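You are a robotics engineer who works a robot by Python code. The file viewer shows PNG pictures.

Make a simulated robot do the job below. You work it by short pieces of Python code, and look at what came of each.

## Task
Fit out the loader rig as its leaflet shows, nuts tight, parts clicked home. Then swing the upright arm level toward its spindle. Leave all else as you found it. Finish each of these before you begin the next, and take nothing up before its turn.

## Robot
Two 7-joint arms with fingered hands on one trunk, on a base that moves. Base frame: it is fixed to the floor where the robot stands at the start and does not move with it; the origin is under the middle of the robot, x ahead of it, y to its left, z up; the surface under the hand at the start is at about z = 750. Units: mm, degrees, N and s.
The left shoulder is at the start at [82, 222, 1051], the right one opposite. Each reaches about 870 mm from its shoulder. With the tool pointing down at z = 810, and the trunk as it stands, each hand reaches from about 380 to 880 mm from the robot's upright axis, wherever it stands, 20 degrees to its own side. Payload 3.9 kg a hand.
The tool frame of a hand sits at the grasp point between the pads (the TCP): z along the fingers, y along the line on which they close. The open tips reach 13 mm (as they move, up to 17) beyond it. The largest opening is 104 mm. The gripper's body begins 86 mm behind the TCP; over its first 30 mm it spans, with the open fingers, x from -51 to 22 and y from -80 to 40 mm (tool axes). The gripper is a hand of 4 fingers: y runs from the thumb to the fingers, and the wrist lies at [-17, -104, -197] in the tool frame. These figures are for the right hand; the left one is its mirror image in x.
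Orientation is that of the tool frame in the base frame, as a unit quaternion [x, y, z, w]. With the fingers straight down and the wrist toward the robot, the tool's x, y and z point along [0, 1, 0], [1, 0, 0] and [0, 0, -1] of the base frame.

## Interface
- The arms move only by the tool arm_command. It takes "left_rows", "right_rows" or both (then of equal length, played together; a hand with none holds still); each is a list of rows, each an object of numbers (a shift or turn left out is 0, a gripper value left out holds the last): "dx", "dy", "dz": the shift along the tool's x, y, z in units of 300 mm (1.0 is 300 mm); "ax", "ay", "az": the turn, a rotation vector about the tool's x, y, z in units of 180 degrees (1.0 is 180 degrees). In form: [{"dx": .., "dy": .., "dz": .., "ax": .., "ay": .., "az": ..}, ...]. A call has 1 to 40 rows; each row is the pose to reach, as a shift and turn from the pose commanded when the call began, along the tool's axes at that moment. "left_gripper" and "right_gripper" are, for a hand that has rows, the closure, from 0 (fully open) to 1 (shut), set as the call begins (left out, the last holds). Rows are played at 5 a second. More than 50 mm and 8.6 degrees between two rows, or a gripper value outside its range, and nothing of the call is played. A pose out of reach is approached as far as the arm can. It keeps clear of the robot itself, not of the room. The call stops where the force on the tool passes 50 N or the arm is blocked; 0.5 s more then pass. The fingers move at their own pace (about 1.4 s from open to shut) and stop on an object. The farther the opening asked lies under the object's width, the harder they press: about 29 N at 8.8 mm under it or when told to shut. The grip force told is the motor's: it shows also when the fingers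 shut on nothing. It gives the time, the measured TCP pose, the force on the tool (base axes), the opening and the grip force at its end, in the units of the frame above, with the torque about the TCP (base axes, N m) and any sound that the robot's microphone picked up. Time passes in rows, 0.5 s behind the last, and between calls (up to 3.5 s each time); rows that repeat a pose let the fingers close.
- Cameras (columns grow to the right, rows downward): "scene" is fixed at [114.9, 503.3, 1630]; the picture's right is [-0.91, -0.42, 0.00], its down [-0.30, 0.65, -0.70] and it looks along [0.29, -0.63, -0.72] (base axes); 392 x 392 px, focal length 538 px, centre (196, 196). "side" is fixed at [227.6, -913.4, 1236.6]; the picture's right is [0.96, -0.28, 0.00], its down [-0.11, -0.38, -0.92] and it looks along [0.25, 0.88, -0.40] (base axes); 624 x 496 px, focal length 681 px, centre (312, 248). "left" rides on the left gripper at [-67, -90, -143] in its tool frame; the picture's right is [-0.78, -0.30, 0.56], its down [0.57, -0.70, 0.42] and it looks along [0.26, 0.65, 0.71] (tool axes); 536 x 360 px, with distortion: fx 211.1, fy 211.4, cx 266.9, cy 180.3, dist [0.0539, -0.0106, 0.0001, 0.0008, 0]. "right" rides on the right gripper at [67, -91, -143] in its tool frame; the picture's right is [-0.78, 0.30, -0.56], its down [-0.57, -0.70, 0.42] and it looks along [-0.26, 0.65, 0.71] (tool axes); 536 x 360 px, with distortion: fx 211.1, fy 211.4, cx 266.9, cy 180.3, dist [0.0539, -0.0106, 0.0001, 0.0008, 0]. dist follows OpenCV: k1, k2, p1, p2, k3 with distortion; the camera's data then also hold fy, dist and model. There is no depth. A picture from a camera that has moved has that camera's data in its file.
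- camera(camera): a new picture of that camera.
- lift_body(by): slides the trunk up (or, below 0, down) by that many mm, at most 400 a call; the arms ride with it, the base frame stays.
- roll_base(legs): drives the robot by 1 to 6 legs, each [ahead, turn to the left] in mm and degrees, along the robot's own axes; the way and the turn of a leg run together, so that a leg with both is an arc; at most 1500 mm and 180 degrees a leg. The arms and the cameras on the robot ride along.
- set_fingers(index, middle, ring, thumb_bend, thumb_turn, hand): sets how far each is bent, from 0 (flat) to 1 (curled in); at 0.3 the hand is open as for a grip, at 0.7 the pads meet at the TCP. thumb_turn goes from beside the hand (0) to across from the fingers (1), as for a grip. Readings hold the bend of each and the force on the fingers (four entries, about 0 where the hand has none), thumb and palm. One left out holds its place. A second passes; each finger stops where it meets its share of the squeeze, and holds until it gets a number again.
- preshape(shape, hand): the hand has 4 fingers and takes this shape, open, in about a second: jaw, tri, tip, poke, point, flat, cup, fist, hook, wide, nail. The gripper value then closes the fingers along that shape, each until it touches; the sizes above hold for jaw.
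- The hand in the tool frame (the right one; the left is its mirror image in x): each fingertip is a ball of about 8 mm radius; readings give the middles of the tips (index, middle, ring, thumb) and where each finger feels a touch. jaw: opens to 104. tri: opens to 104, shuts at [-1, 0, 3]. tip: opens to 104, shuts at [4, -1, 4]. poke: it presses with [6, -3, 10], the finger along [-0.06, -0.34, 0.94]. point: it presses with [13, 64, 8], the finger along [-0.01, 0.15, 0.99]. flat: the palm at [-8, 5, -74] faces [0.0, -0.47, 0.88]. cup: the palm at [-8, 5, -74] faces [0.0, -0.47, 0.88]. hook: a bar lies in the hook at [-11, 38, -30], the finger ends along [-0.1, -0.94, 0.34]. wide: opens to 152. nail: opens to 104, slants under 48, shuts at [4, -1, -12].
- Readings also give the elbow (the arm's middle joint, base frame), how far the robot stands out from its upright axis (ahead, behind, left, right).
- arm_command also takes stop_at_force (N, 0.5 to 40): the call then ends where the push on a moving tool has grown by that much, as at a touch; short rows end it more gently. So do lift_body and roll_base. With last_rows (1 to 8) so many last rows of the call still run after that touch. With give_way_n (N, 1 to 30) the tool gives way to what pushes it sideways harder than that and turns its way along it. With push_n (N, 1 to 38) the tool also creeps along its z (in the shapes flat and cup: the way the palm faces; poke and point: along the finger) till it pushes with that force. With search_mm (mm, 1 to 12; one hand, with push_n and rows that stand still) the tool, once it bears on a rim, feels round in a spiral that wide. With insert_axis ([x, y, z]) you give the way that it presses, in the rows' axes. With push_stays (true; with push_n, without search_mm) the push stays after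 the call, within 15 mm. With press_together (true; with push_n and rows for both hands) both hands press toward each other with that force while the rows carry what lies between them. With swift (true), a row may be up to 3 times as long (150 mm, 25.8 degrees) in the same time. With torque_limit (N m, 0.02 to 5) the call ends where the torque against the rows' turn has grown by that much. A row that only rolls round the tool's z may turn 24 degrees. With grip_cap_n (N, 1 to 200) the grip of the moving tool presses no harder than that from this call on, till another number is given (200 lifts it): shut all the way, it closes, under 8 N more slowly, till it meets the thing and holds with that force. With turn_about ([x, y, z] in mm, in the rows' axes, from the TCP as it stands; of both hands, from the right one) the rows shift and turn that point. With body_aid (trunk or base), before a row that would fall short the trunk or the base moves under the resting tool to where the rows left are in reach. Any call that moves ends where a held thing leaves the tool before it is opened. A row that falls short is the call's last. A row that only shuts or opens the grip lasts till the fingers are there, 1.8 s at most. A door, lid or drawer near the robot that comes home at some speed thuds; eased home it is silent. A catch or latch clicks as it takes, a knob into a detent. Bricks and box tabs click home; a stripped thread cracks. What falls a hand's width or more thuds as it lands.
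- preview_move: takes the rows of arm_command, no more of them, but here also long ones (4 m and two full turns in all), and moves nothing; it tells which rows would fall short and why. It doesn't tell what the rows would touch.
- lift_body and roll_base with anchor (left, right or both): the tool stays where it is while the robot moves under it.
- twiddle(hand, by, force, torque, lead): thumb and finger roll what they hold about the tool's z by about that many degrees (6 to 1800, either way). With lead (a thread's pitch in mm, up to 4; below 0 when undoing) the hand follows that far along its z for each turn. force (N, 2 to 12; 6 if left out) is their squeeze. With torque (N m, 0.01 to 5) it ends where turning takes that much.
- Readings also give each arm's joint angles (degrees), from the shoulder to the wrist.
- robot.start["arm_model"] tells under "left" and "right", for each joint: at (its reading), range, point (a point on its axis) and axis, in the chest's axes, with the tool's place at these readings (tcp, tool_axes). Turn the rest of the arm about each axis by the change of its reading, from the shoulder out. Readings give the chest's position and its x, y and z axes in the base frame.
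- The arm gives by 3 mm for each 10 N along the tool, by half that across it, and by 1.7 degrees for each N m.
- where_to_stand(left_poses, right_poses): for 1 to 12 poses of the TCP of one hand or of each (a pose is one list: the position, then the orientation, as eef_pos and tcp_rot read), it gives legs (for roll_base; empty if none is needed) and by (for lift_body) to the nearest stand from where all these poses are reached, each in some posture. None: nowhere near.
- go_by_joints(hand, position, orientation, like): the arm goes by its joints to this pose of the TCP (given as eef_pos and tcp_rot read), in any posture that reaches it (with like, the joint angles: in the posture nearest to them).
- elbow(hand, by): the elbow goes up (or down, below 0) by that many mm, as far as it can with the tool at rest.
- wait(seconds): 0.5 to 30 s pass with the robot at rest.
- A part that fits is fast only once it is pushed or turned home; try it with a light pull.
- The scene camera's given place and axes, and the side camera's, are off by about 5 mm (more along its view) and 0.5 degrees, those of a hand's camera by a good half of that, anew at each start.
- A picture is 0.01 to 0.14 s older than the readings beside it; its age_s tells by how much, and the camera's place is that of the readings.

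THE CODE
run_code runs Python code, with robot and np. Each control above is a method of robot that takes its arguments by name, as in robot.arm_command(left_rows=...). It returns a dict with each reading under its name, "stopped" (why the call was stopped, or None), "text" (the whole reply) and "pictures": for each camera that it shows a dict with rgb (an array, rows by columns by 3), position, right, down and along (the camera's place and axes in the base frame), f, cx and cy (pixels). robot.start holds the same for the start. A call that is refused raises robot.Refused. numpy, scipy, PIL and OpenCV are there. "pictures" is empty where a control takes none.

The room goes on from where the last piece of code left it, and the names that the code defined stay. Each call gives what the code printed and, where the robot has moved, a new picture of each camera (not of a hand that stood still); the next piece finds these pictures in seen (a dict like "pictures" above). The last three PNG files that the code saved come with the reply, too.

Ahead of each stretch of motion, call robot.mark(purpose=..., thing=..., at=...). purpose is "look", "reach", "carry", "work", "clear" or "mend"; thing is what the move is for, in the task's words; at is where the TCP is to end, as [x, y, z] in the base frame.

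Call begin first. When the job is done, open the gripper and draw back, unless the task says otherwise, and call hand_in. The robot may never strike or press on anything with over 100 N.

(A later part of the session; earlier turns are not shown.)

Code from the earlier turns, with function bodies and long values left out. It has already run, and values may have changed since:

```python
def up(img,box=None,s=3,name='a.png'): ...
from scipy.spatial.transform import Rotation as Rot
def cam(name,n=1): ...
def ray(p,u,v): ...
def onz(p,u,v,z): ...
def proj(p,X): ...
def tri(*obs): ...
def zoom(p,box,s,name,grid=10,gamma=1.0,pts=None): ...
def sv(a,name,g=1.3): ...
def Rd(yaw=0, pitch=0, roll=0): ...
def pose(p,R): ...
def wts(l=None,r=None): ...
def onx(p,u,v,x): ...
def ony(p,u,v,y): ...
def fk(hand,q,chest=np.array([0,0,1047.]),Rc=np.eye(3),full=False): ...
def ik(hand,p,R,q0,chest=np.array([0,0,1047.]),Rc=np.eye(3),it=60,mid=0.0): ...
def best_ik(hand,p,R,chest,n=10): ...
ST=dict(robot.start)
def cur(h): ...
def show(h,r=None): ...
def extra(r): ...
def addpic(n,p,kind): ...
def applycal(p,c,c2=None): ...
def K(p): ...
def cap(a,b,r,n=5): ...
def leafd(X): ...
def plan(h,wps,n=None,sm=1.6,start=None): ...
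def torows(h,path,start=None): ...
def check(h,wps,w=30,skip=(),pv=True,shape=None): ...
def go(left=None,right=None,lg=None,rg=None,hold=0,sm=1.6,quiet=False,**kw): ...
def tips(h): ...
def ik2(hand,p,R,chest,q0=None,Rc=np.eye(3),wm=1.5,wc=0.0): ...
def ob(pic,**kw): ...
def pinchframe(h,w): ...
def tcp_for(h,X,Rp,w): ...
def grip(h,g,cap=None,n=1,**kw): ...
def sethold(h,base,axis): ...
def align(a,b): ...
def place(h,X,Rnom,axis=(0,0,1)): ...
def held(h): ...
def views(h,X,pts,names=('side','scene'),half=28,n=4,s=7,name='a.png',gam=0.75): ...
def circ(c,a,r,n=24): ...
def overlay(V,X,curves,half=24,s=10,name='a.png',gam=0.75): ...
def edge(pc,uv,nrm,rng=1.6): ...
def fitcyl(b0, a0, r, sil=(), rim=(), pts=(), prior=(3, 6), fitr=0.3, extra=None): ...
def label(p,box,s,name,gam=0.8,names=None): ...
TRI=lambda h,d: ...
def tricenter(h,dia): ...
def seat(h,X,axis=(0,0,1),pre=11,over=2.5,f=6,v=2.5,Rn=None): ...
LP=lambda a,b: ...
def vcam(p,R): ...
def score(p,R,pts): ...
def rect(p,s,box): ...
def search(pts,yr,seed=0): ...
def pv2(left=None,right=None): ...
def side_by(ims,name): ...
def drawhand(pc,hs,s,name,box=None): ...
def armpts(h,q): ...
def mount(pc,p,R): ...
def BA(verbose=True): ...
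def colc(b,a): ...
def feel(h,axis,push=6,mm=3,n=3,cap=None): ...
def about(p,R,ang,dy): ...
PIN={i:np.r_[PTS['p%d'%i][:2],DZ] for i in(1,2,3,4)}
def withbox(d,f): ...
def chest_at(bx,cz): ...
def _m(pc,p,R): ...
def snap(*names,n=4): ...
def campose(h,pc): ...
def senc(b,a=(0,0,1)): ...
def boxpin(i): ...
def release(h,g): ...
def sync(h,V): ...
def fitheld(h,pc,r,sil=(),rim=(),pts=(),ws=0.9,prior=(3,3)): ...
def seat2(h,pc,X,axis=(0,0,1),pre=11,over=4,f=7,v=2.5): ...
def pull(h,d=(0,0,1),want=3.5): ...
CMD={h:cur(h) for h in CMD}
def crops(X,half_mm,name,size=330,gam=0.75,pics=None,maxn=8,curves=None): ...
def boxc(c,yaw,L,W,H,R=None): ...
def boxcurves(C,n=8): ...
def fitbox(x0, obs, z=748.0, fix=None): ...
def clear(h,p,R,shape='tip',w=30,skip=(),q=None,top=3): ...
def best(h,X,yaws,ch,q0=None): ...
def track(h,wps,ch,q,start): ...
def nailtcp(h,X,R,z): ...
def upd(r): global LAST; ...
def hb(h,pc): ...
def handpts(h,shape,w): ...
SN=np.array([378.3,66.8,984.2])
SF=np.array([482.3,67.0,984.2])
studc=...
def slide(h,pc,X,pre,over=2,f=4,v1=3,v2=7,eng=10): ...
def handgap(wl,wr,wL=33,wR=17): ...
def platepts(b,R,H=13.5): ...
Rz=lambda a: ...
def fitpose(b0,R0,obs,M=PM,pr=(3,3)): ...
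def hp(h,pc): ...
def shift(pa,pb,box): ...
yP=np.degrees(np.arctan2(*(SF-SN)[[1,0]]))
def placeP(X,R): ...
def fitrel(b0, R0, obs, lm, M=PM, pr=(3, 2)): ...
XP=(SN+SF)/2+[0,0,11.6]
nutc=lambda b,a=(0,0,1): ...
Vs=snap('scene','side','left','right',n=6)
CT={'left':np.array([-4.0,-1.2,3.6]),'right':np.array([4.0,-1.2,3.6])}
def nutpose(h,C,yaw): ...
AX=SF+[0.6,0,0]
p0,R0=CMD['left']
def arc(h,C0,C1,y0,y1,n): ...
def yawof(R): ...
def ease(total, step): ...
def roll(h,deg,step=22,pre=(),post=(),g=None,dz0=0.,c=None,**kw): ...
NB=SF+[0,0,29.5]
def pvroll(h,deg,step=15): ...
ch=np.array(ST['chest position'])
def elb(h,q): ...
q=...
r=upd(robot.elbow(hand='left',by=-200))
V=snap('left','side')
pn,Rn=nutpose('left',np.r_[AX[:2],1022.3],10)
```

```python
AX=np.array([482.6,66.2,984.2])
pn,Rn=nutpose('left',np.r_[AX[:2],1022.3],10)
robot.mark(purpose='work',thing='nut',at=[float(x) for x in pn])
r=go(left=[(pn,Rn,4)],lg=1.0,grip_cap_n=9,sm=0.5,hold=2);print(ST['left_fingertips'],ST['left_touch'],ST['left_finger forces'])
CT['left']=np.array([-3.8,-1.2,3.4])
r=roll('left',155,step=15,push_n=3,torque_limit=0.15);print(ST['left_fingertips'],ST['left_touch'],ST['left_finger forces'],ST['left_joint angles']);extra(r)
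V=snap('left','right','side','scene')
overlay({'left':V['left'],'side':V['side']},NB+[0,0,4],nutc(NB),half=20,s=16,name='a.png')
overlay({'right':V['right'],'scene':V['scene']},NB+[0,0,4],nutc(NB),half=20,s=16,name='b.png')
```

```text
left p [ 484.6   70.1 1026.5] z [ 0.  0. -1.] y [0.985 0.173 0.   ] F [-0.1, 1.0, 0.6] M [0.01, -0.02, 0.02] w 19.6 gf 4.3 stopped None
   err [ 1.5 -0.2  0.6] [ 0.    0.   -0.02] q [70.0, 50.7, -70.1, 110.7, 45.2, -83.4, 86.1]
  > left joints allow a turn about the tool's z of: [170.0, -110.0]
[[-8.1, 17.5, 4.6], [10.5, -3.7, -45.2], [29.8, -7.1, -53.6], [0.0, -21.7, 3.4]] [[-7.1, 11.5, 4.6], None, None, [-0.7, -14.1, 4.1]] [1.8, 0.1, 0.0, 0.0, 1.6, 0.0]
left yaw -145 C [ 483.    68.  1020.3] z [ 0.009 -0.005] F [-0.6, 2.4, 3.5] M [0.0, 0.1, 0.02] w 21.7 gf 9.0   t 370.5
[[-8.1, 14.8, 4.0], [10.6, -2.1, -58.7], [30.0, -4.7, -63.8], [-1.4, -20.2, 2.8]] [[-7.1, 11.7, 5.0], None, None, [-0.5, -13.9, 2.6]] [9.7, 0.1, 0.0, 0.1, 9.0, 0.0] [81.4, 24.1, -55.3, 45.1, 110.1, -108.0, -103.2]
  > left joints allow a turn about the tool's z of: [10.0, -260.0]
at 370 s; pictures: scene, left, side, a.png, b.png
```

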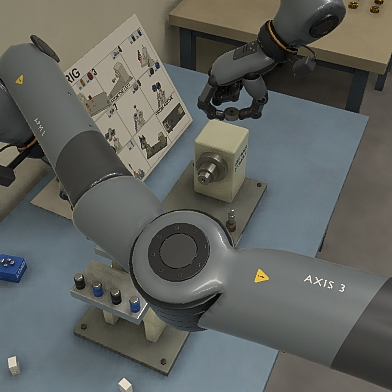

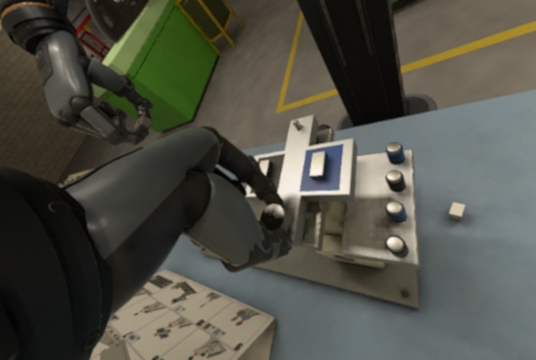

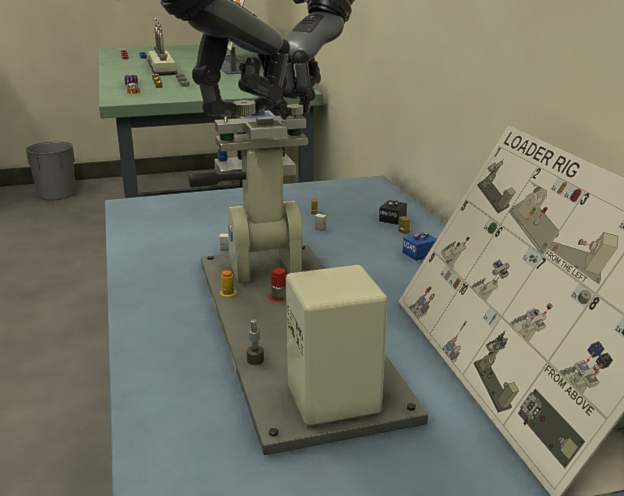

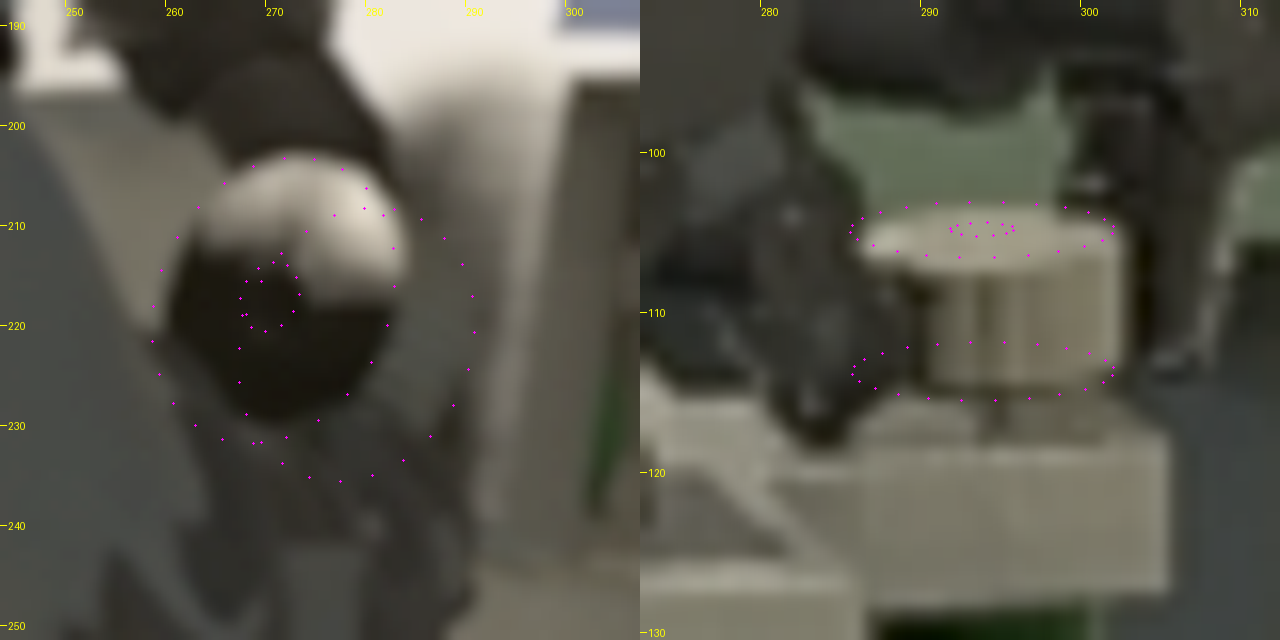

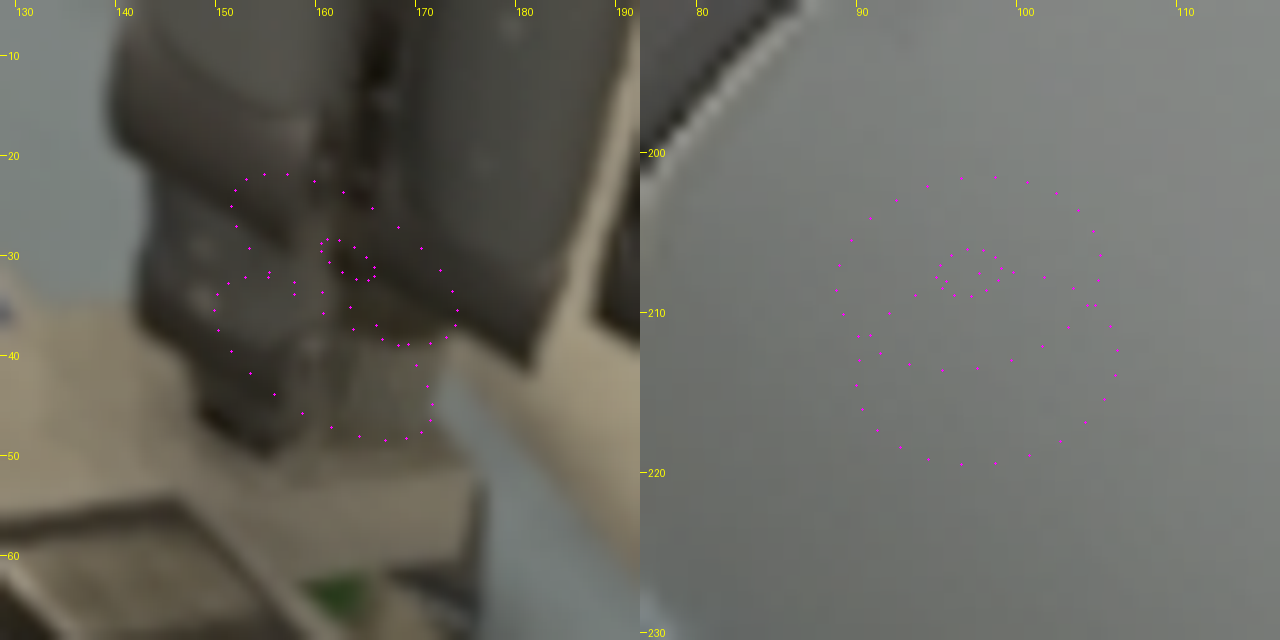

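```python
Vp=V
p,R=CMD['left'];r=go(left=[(p+[0,0,3.0],R,2)],sm=0.5,hold=2,quiet=True);show('left');print(ST.get('left_mean force'),ST['left_fingertips'])
V=snap('side','left')
side_by([zoom(Vs['side'],(280,96,310,124),16,None,5,0.7),zoom(Vp['side'],(280,96,310,124),16,None,5,0.7),zoom(V['side'],(280,96,310,124),16,None,5,0.7)],'a.png')
for VV in(Vs,Vp,V):print(VV['side']['f32'][101:120,296:300].mean((1,2)).round())
```

```text
> left joints allow a turn about the tool's z of: [10.0, -260.0]
left p [ 483.    63.2 1024. ] z [ 0.006 -0.001 -1.   ] y [-0.819 -0.573 -0.005] F [-3.5, 1.3, -0.2] M [0.0, 0.04, 0.02] w 21.8 gf 8.7 stopped None
[-2.55, 1.86, 0.58] [[-8.1, 14.8, 4.0], [10.6, -2.1, -58.7], [30.0, -4.7, -63.8], [-1.4, -20.2, 2.8]]
[ 43.  27.  83. 140. 128. 136.  90.  69.  72.  72.  72.  72.  70.  64.  57.  79.  75.  72.  96.]
[ 66.  65.  62. 101. 124. 123. 106.  80.  80.  80.  80.  79.  81.  80.  50.  62.  62.  67. 110.]
[ 66.  64.  63. 103. 124. 126. 109.  73.  70.  71.  70.  70.  71.  70.  48.  65.  65.  68. 109.]
at 371 s; pictures: scene, side, a.png
```

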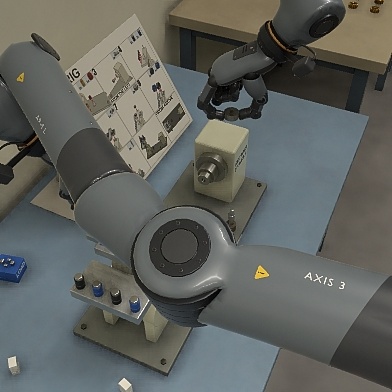

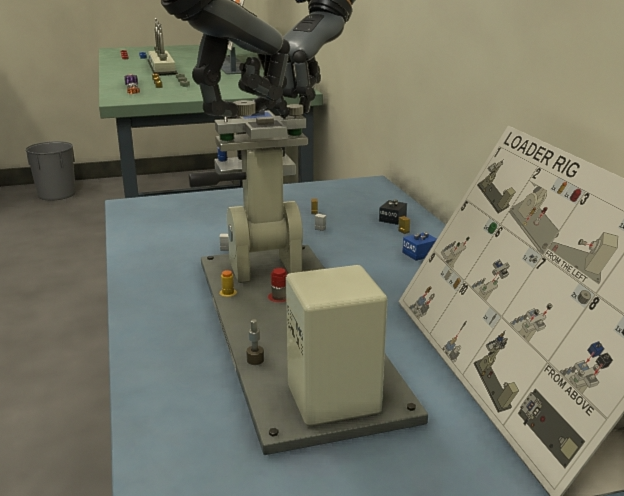

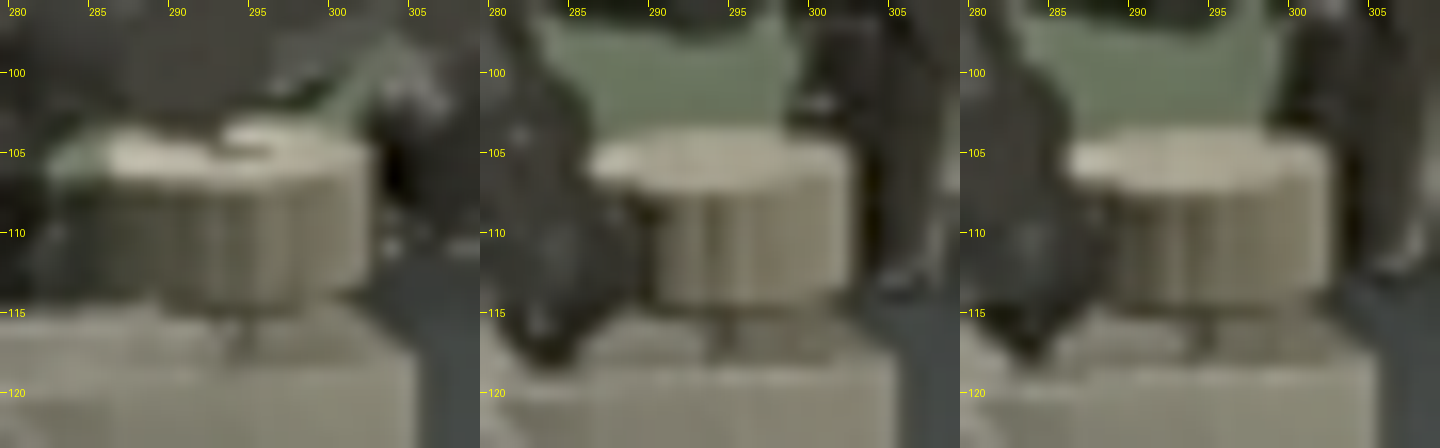

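```python
def back(h,C,y0,g=0.66,step=22):
    p0,R0=CMD[h];c=CT[h];y=yawof(R0);Rl=Rd(y)
    d=R0.inv().apply(np.array(C,float)-(p0+R0.apply(c)))/300;tl=R0.inv()*Rl;deg=y-y0
    def row(f,a):
        v=(Rot.from_rotvec(tl.as_rotvec()*f)*Rot.from_euler('z',a,degrees=True)).as_rotvec()/np.pi
        return dict(dx=float(d[0]*f),dy=float(d[1]*f),dz=float(d[2]*f),ax=float(v[0]),ay=float(v[1]),az=float(v[2]))
    rows=[row(0,0),row(1,0)]+[row(1,a) for a in ease(deg,step)]
    r=upd(robot.arm_command(**{h+'_rows':rows,h+'_gripper':g,'turn_about':[float(x) for x in c]}))
    p,R=cur(h);CMD[h]=(p,R);print(' back yaw %.0f'%yawof(R),'C',(p+R.apply(c)).round(1),'F',ST[h+'_force'],'w',ST[h+'_gripper_width'],'q',np.round(ST[h+'_joint angles']),r['stopped'] or '');return r
def stroke(h,deg,cap=9,push=1.5,tl=0.12,step=15,wait=3):
    c=CT[h];rows=[dict(az=0.0)]*wait+[dict(az=float(a/180)) for a in ease(deg,step)];y0=yawof(cur(h)[1])
    kw=dict(push_n=push) if push else {}
    r=upd(robot.arm_command(**{h+'_rows':rows,h+'_gripper':1.0,'turn_about':[float(x) for x in c]},grip_cap_n=cap,torque_limit=tl,**kw))
    p,R=cur(h);CMD[h]=(p,R);print(' stroke %.0f'%(y0-yawof(R)),'C',(p+R.apply(c)).round(1),'F',ST[h+'_force'],'M',ST[h+'_moment'],'w',ST[h+'_gripper_width'],'gf',ST[h+'_grip_force'],ST[h+'_touch'],r['stopped'] or '',r.get('heard',''),'t',r['clock']);return r
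prof=[]
CN=np.array([482.8,66.6,1021.8])
try:
  for i in range(2):
    r=back('left',CN,10)
    if r['stopped'] or ST['left_joint angles'][5]>-60:break
    r=stroke('left',155)
    V=snap('side');prof.append(V['side']);print(V['side']['f32'][101:120,296:300].mean((1,2)).round())
    if r['stopped']:break
except robot.Refused as e: print('refused',e)
side_by([zoom(x,(280,96,310,124),16,None,5,0.7) for x in [Vp['side']]+prof],'a.png')
```

```text
back yaw 10 C [ 483.1   64.9 1021.1] F [-0.4, -0.8, 0.5] w 36.0 q [ 69.  50. -69. 110.  44. -84.  86.] 
 stroke 155 C [ 481.9   67.9 1019.9] F [-2.5, 3.6, 0.9] M [-0.01, 0.02, 0.02] w 18.4 gf 9.0 [[-5.8, 10.9, 5.3], None, None, [-0.2, -13.8, 2.7]]   t 380.0
[ 63.  63.  62.  70. 105.  98. 103.  73.  70.  72.  72.  72.  74.  75.  55.  46.  56.  64. 109.]
 back yaw 10 C [ 484.    64.3 1020.1] F [0.0, 0.9, -0.5] w 35.6 q [ 65.  48. -65. 110.  42. -86.  84.] 
 stroke 155 C [ 482.8   68.  1020.9] F [-3.3, 7.1, 0.8] M [0.06, 0.02, 0.02] w 17.8 gf 8.6 [[-5.7, 11.1, 3.9], None, None, [-0.4, -13.5, 3.5]]   t 388.7
[ 48.  48.  44.  51. 100.  98. 103.  83.  78.  80.  79.  80.  81.  82.  66.  40.  54.  61. 108.]
at 389 s; pictures: scene, left, side, a.png
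```

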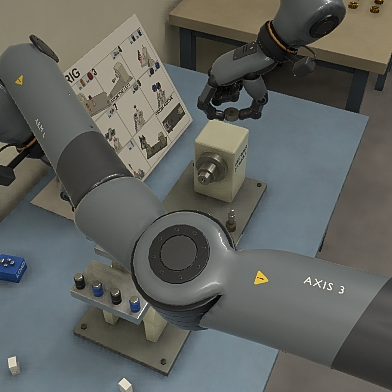

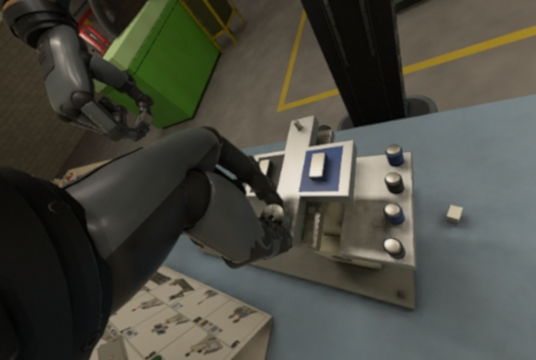

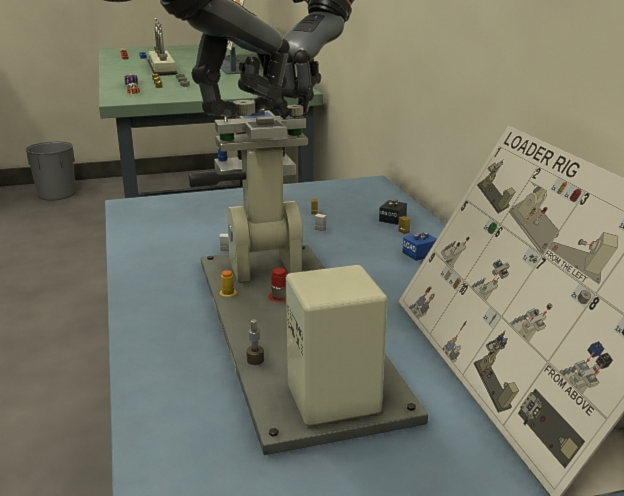

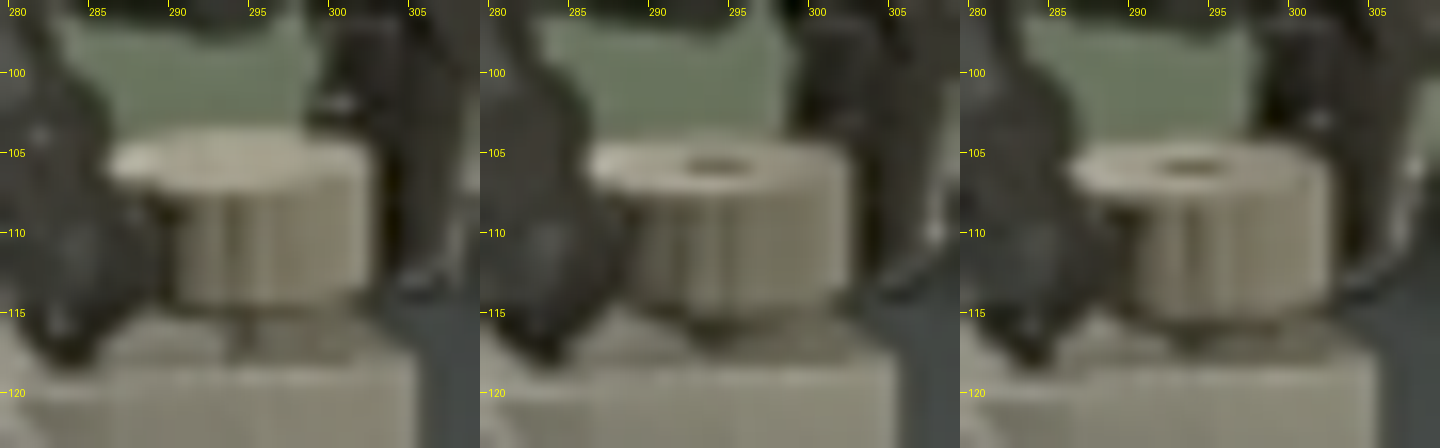

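```python
CT['left']=np.array([-3.0,-1.4,3.4]);CT['right']=np.array([3.0,-1.4,3.4])
CC={}
def back(h,C,y0,g=0.66,step=23):
    # CC[h]: commanded place of the pinch centre, kept by dead reckoning
    p0,R0=cur(h);c=CT[h];y=CC[h+'yaw'];R0=Rd(y);deg=y-y0
    d=R0.inv().apply(np.array(C,float)-CC[h])/300
    row=lambda f,a:dict(dx=float(d[0]*f),dy=float(d[1]*f),dz=float(d[2]*f),az=float(a/180))
    rows=[row(1,0),row(1,0)]+[row(1,a) for a in ease(deg,step)]
    r=upd(robot.arm_command(**{h+'_rows':rows,h+'_gripper':g,'turn_about':[float(x) for x in c]}))
    p,R=cur(h);CMD[h]=(p,R);Cm=p+R.apply(c);CC[h]=np.array(C,float)*0.5+0.5*Cm;CC[h+'yaw']=yawof(R)
    print(' back yaw %.0f'%yawof(R),'C',Cm.round(1),'z',R.apply([0,0,1]).round(3)[:2],'F',ST[h+'_force'],'w',ST[h+'_gripper_width'],'q',np.round(ST[h+'_joint angles']),r['stopped'] or '');return r
def stroke(h,deg,cap=9,tl=0.1,step=19,wait=1,sink=0.):
    c=CT[h];rows=[dict(az=0.0)]*wait+[dict(az=float(a/180)) for a in ease(deg,step)];y0=yawof(cur(h)[1])
    r=upd(robot.arm_command(**{h+'_rows':rows,h+'_gripper':1.0,'turn_about':[float(x) for x in c]},grip_cap_n=cap,torque_limit=tl))
    p,R=cur(h);CMD[h]=(p,R);CC[h+'yaw']=yawof(R);print(' stroke %.0f'%(y0-yawof(R)),'C',(p+R.apply(c)).round(1),'F',ST[h+'_force'],'M',ST[h+'_moment'],'w',ST[h+'_gripper_width'],'gf',ST[h+'_grip_force'],ST[h+'_touch'],r['stopped'] or '',r.get('heard',''),'t',r['clock']);return r
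y=yawof(cur('left')[1]);CC['leftyaw']=y
CC['left']=np.array([483.7,64.5,1020.6])+Rd(y).apply([0.8,-0.2,0])
CN=np.array([482.6,67.1,1021.2]);prof=prof[-1:]
for i in range(3):
    r=back('left',CN,25)
    if r['stopped'] or ST['left_joint angles'][5]>-60:break
    r=stroke('left',170)
    V=snap('side');prof.append(V['side']);print(V['side']['f32'][101:120,296:300].mean((1,2)).round())
    if r['stopped']:break
side_by([zoom(x,(280,96,310,124),14,None,5,0.7) for x in prof],'a.png')
```

```text
back yaw 24 C [ 482.8   65.  1021.9] z [0.008 0.002] F [-0.4, 0.0, -0.3] w 36.3 q [ 65.  42. -64. 107.  39. -98.  95.] 
 stroke 170 C [ 483.6   68.1 1021.6] F [2.2, -0.6, 0.6] M [0.01, -0.04, 0.04] w 18.2 gf 8.8 [[-6.7, 9.7, 4.2], None, None, [-1.3, -13.5, 3.7]]   t 394.8
[ 66.  69.  62.  62.  94. 109. 112.  96.  76.  76.  77.  76.  76.  76.  72.  49.  51.  61. 106.]
 back yaw 25 C [ 482.7   68.4 1020.7] z [0.01  0.001] F [-0.2, -0.5, -0.2] w 36.8 q [ 66.  44. -66. 108.  40. -97.  96.] 
 stroke 170 C [ 482.9   67.5 1021.6] F [3.2, 0.5, -0.7] M [-0.01, -0.03, 0.04] w 19.4 gf 9.3 [[-6.8, 10.1, 4.1], None, None, [0.4, -12.6, 2.4]]   t 401.0
[ 63.  66.  62.  52.  73. 116. 117. 111.  77.  73.  74.  74.  72.  74.  75.  48.  44.  56. 107.]
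 back yaw 25 C [ 482.5   66.9 1020.4] z [0.007 0.   ] F [-0.5, -0.6, -0.3] w 36.6 q [ 68.  44. -67. 107.  42. -96.  97.] 
 stroke 170 C [ 483.6   67.5 1021.7] F [1.7, 1.4, 0.5] M [0.0, 0.04, -0.01] w 19.8 gf 8.9 [[-7.7, 9.8, 3.8], None, None, [-0.8, -12.4, 3.4]]   t 408.1
[ 63.  63.  62.  54.  66. 111. 114. 120.  82.  75.  77.  75.  75.  75.  74.  59.  35.  53. 107.]
at 408 s; pictures: scene, side, a.png
```

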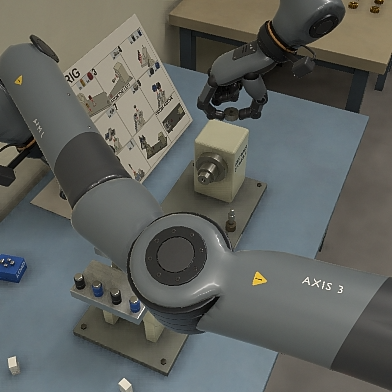

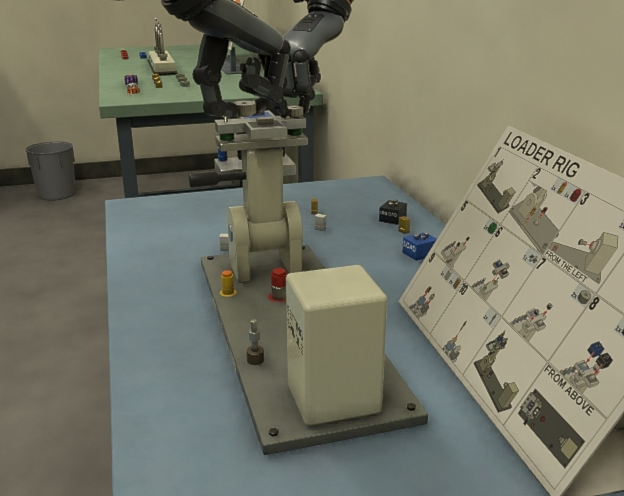

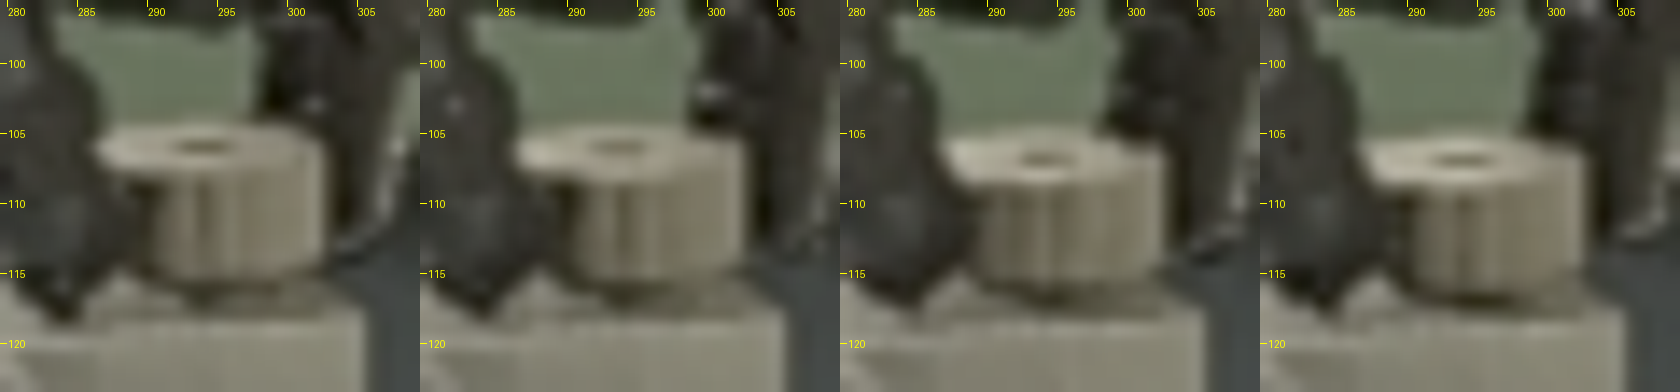

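```python
CN=np.array([482.6,67.2,1020.9]);prof=prof[-1:]
for i in range(4):
    r=back('left',CN,25)
    if r['stopped'] or ST['left_joint angles'][5]>-60:break
    r=stroke('left',170)
    V=snap('side');prof.append(V['side']);print(V['side']['f32'][101:120,296:300].mean((1,2)).round())
    if r['stopped'] or abs(ST['left_moment'][2])>0.09:break
side_by([zoom(x,(280,96,310,124),12,None,5,0.7) for x in prof],'a.png')
```

```text
back yaw 25 C [ 483.8   68.4 1021.5] z [0.007 0.003] F [-0.6, 0.2, -1.2] w 37.0 q [ 69.  44. -68. 107.  42. -96.  98.] 
 stroke 170 C [ 484.1   66.4 1020.7] F [0.6, 0.9, -0.6] M [0.03, 0.01, 0.06] w 21.1 gf 8.7 [[-7.7, 11.2, 3.9], None, None, [-0.1, -13.4, 2.6]]   t 415.9
[ 73.  74.  69.  64.  64. 100. 115. 115.  93.  82.  83.  82.  83.  83.  81.  69.  28.  51. 108.]
 back yaw 25 C [ 481.3   66.7 1021.1] z [0.007 0.003] F [-0.4, 0.4, -0.4] w 36.2 q [ 69.  44. -69. 107.  43. -95.  98.] 
 stroke 170 C [ 484.7   67.1 1021.8] F [2.1, 0.7, 0.0] M [0.0, -0.06, 0.09] w 20.5 gf 9.0 [[-7.5, 10.1, 3.0], None, None, [-2.3, -13.5, 2.0]]   t 423.1
[ 59.  60.  52.  46.  43.  65. 108. 108. 103.  81.  80.  81.  80.  80.  79.  76.  32.  48. 103.]
 back yaw 25 C [ 483.7   65.1 1020.8] z [0.009 0.004] F [-0.6, -0.3, 0.7] w 33.4 q [ 70.  45. -70. 107.  43. -95.  99.] 
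 stroke 170 C [ 482.5   71.6 1020.5] F [-6.0, 10.5, -0.2] M [0.02, 0.02, 0.09] w 10.8 gf 8.9 [[-5.5, 9.2, 2.8], None, None, [-2.5, -9.4, 2.1]]   t 430.0
[12. 10. 16. 14.  7. 14. 44. 41. 59. 84. 86. 84. 83. 84. 82. 79. 60. 38. 75.]
 back yaw 25 C [ 481.4   69.4 1019.9] z [0.007 0.003] F [0.4, -0.3, 0.1] w 36.4 q [ 71.  46. -71. 108.  44. -94.  99.] 
 stroke 77 C [ 492.4   77.3 1022.9] F [9.5, 3.9, -2.1] M [0.04, -0.1, 0.16] w 7.4 gf 8.7 [[-11.3, 9.5, 6.6], None, None, None] stopped in row 8 (left hand): the torque grew by the amount asked; the commanded pose is now the measured one  t 435.2
[29. 28. 31. 28. 24. 22. 23. 39. 37. 28. 35. 50. 77. 76. 75. 77. 77. 77. 76.]
at 436 s; pictures: scene, left, side, a.png
```

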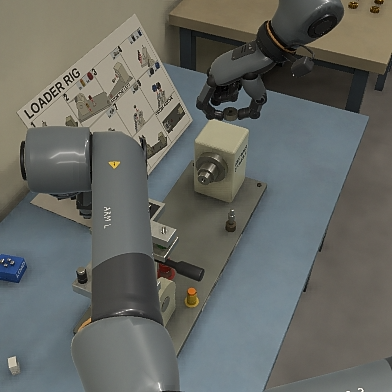

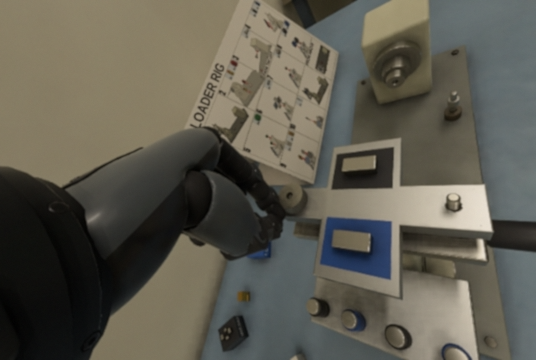

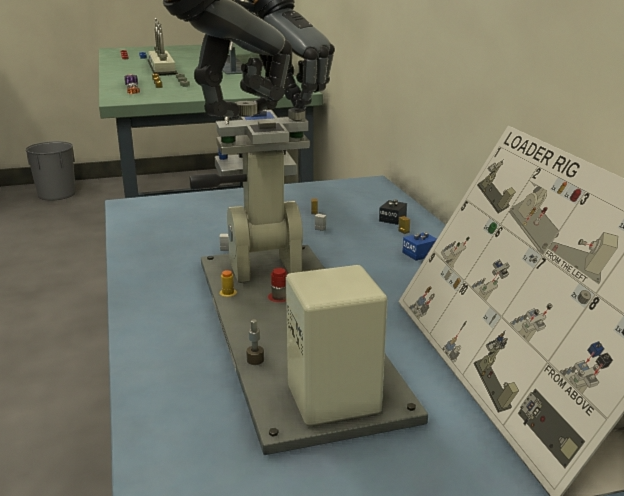

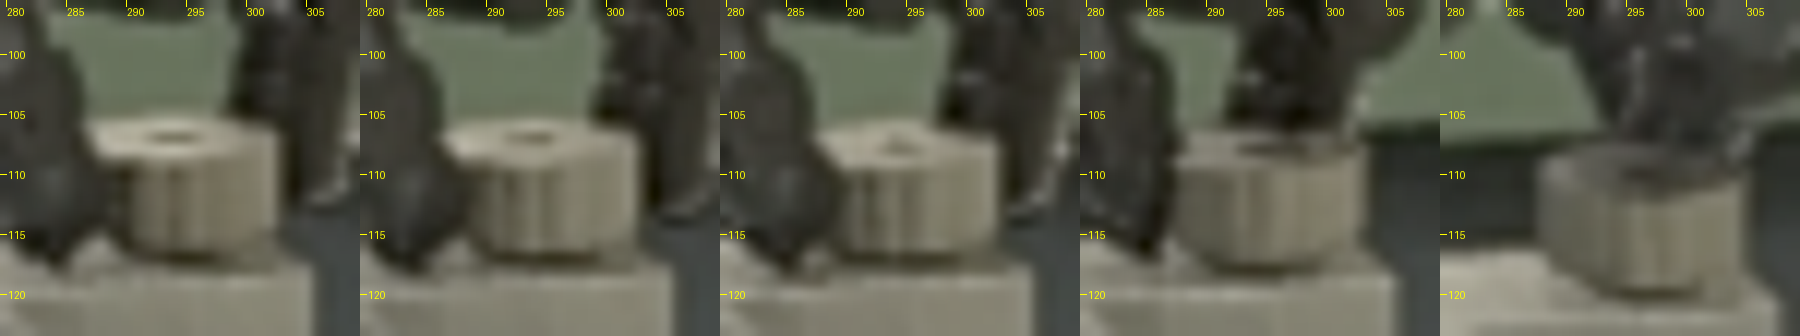

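```python
V=snap('left','right','side','scene')
show('left');print(ST['left_fingertips'],tips('left').round(1),ST['left_touch'],ST['left_finger forces'])
cv=platepts(XP,Rz(yP))+studc(SN)+nutc(SF+[0,0,25.1])+[circ(PIN[i]+[0,0,24.3],(0,0,1),6.1) for i in(1,2,3,4)]
overlay({'side':V['side']},XP+[0,0,-40],cv,half=85,s=7,name='a.png')
overlay({'right':V['right']},XP+[0,0,-40],cv,half=70,s=8,name='b.png')
overlay({'left':V['left']},XP+[10,20,0],cv,half=80,s=7,name='c.png')
```

```text
left p [ 495.6   78.  1026.4] z [ 0.023  0.012 -1.   ] y [ 0.607 -0.795  0.005] F [9.5, 3.9, -2.1] M [0.04, -0.1, 0.16] w 7.4 gf 8.7 stopped stopped in row 8 (left hand): the torque grew by the amount asked; the commanded pose is now the measured one
[[-7.1, 5.1, 1.6], [10.9, -3.4, -56.9], [29.8, -4.9, -63.6], [-0.9, -3.9, -0.4]] [[ 493.1   69.7 1024.6]
 [ 500.9   86.6 1083.5]
 [ 514.8   99.2 1090.7]
 [ 492.5   80.6 1026.8]] [[-11.3, 9.5, 6.6], None, None, None] [10.0, 0.0, 0.0, 0.0, 0.0, 0.1]
at 436 s; pictures: a.png, b.png, c.png
```

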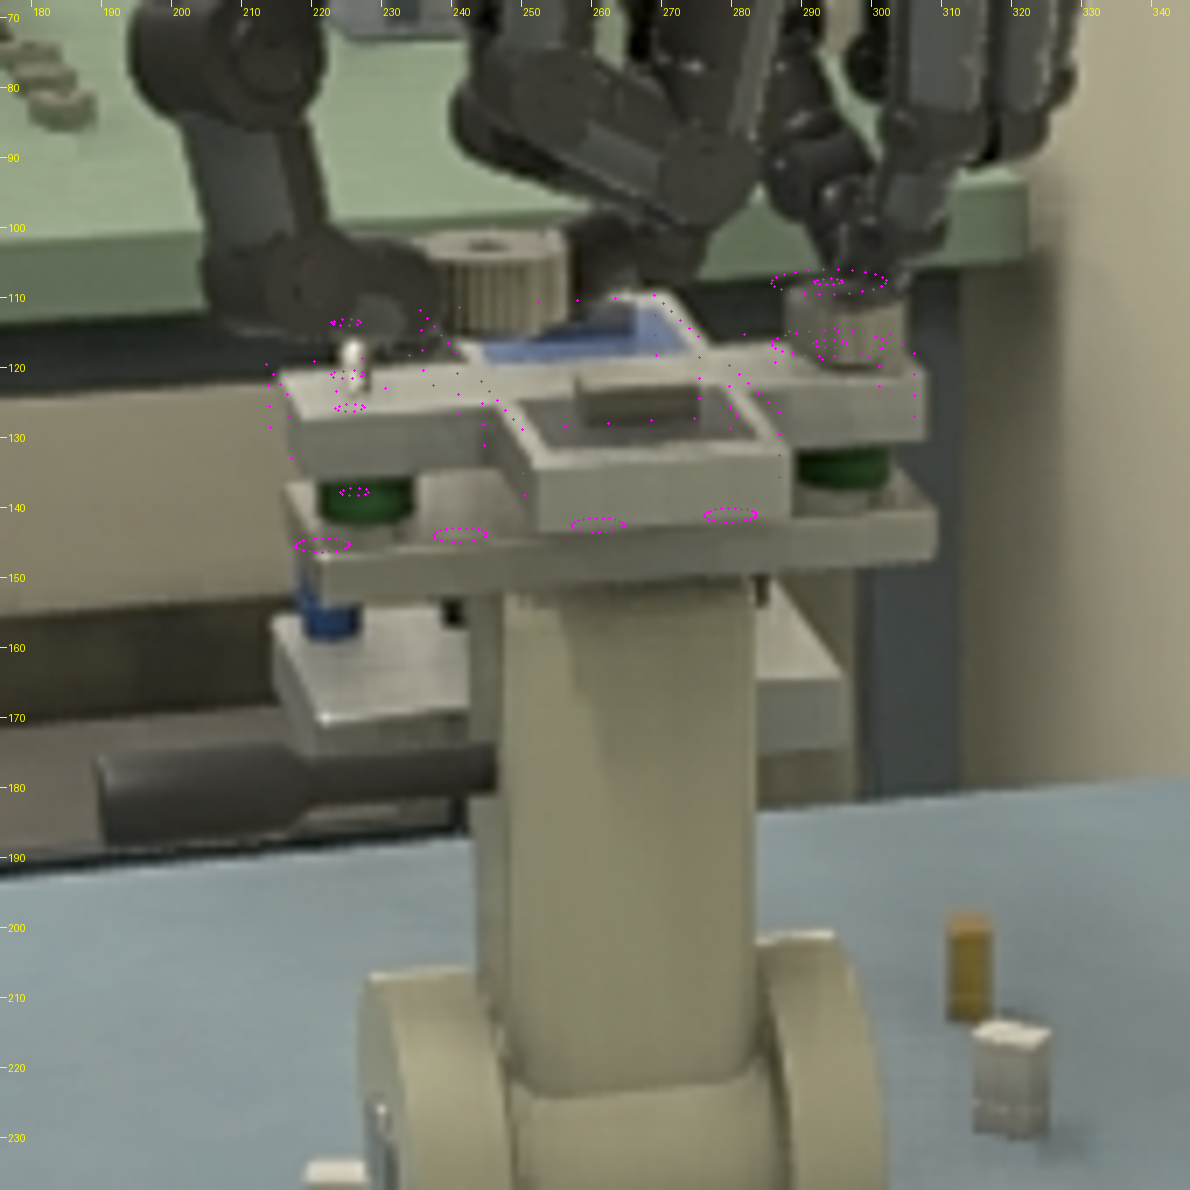

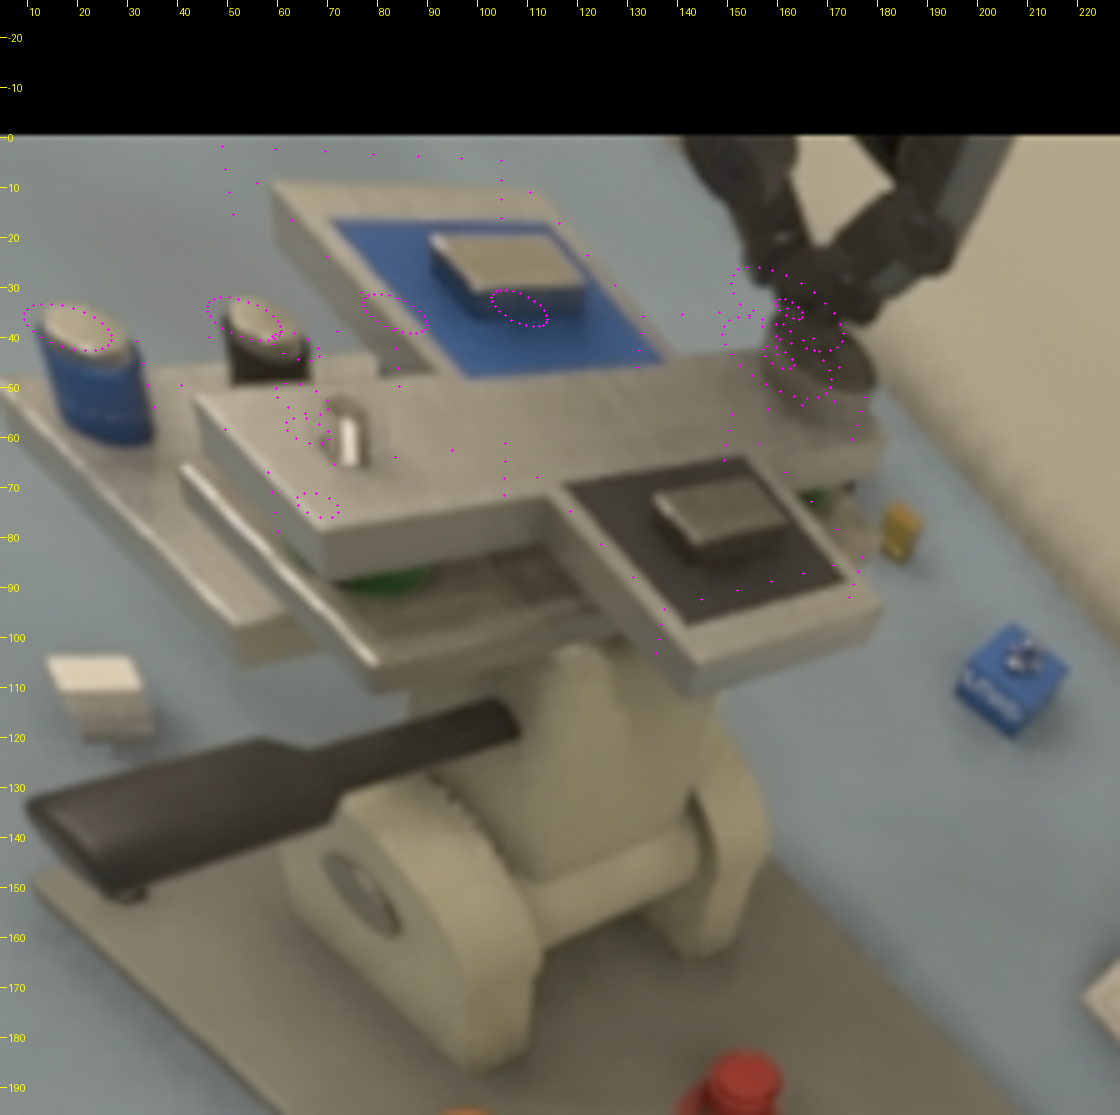

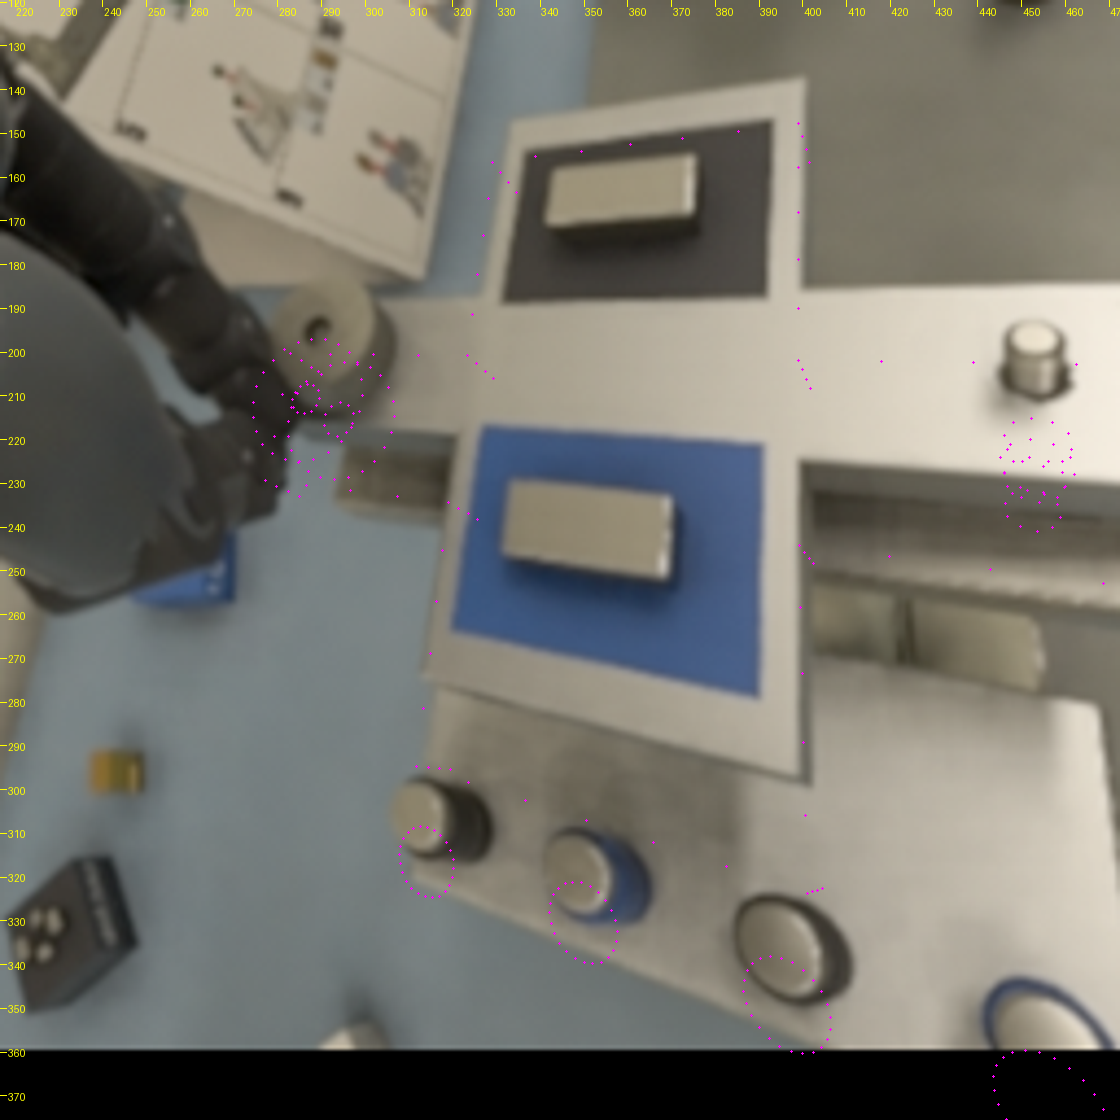

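```python
robot.mark(purpose='mend',thing='upright arm',at=[484,58,1040])
CMD['left']=cur('left');p0,R0=CMD['left']
CT3={'left':np.array([1.0,-0.5,3.6]),'right':np.array([-1.0,-0.5,3.6])}
def tripose(h,C,R): return np.array(C,float)-R.apply(CT3[h]),R
r=go(left=[(p0+[4,3,10],R0,6),(p0+[2,0,22],R0,10),tripose('left',(483,57,1046),Rd(-85))],sm=1.0)
r=upd(robot.preshape(shape='tri',hand='left'))
V=snap('left','right','side','scene');addpic('L20',V['left'],'left');addpic('S4',V['side'],'side');addpic('R13',V['right'],'right');addpic('C4',V['scene'],'scene')
PIV=np.array([430.2,66.5,833.])
def lean(X,a): return Rot.from_euler('x',a,degrees=True).apply(np.array(X,float)-PIV)+PIV
cv=[lean(c,3.6) for c in platepts(XP,Rz(yP))+studc(SN)+nutc(SF+[0,0,25.1])+[circ(PIN[i]+[0,0,24.3],(0,0,1),6.1) for i in(1,2,3,4)]]
overlay({'side':V['side']},XP+[0,0,-20],cv,half=60,s=8,name='a.png')
overlay({'right':V['right']},XP+[0,0,-40],cv,half=70,s=7,name='b.png')
overlay({'left':V['left']},XP+[10,20,0],cv,half=80,s=7,name='c.png')
```

```text
left p [ 479.5   51.7 1050. ] z [-0.01  -0.002 -1.   ] y [ 0.078 -0.997  0.002] F [0.1, -0.1, -0.6] M [-0.01, 0.02, -0.01] w 0.0 gf 8.8 stopped None
   err [-2.5 -4.7  0.4] [-0.14  0.57 -0.53] q [72.3, 50.3, -57.7, 88.8, 107.1, -67.8, -37.1]
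  > left joints allow a turn about the tool's z of: [70.0, -220.0]
at 439 s; pictures: scene, left, side, a.png, b.png, c.png
```

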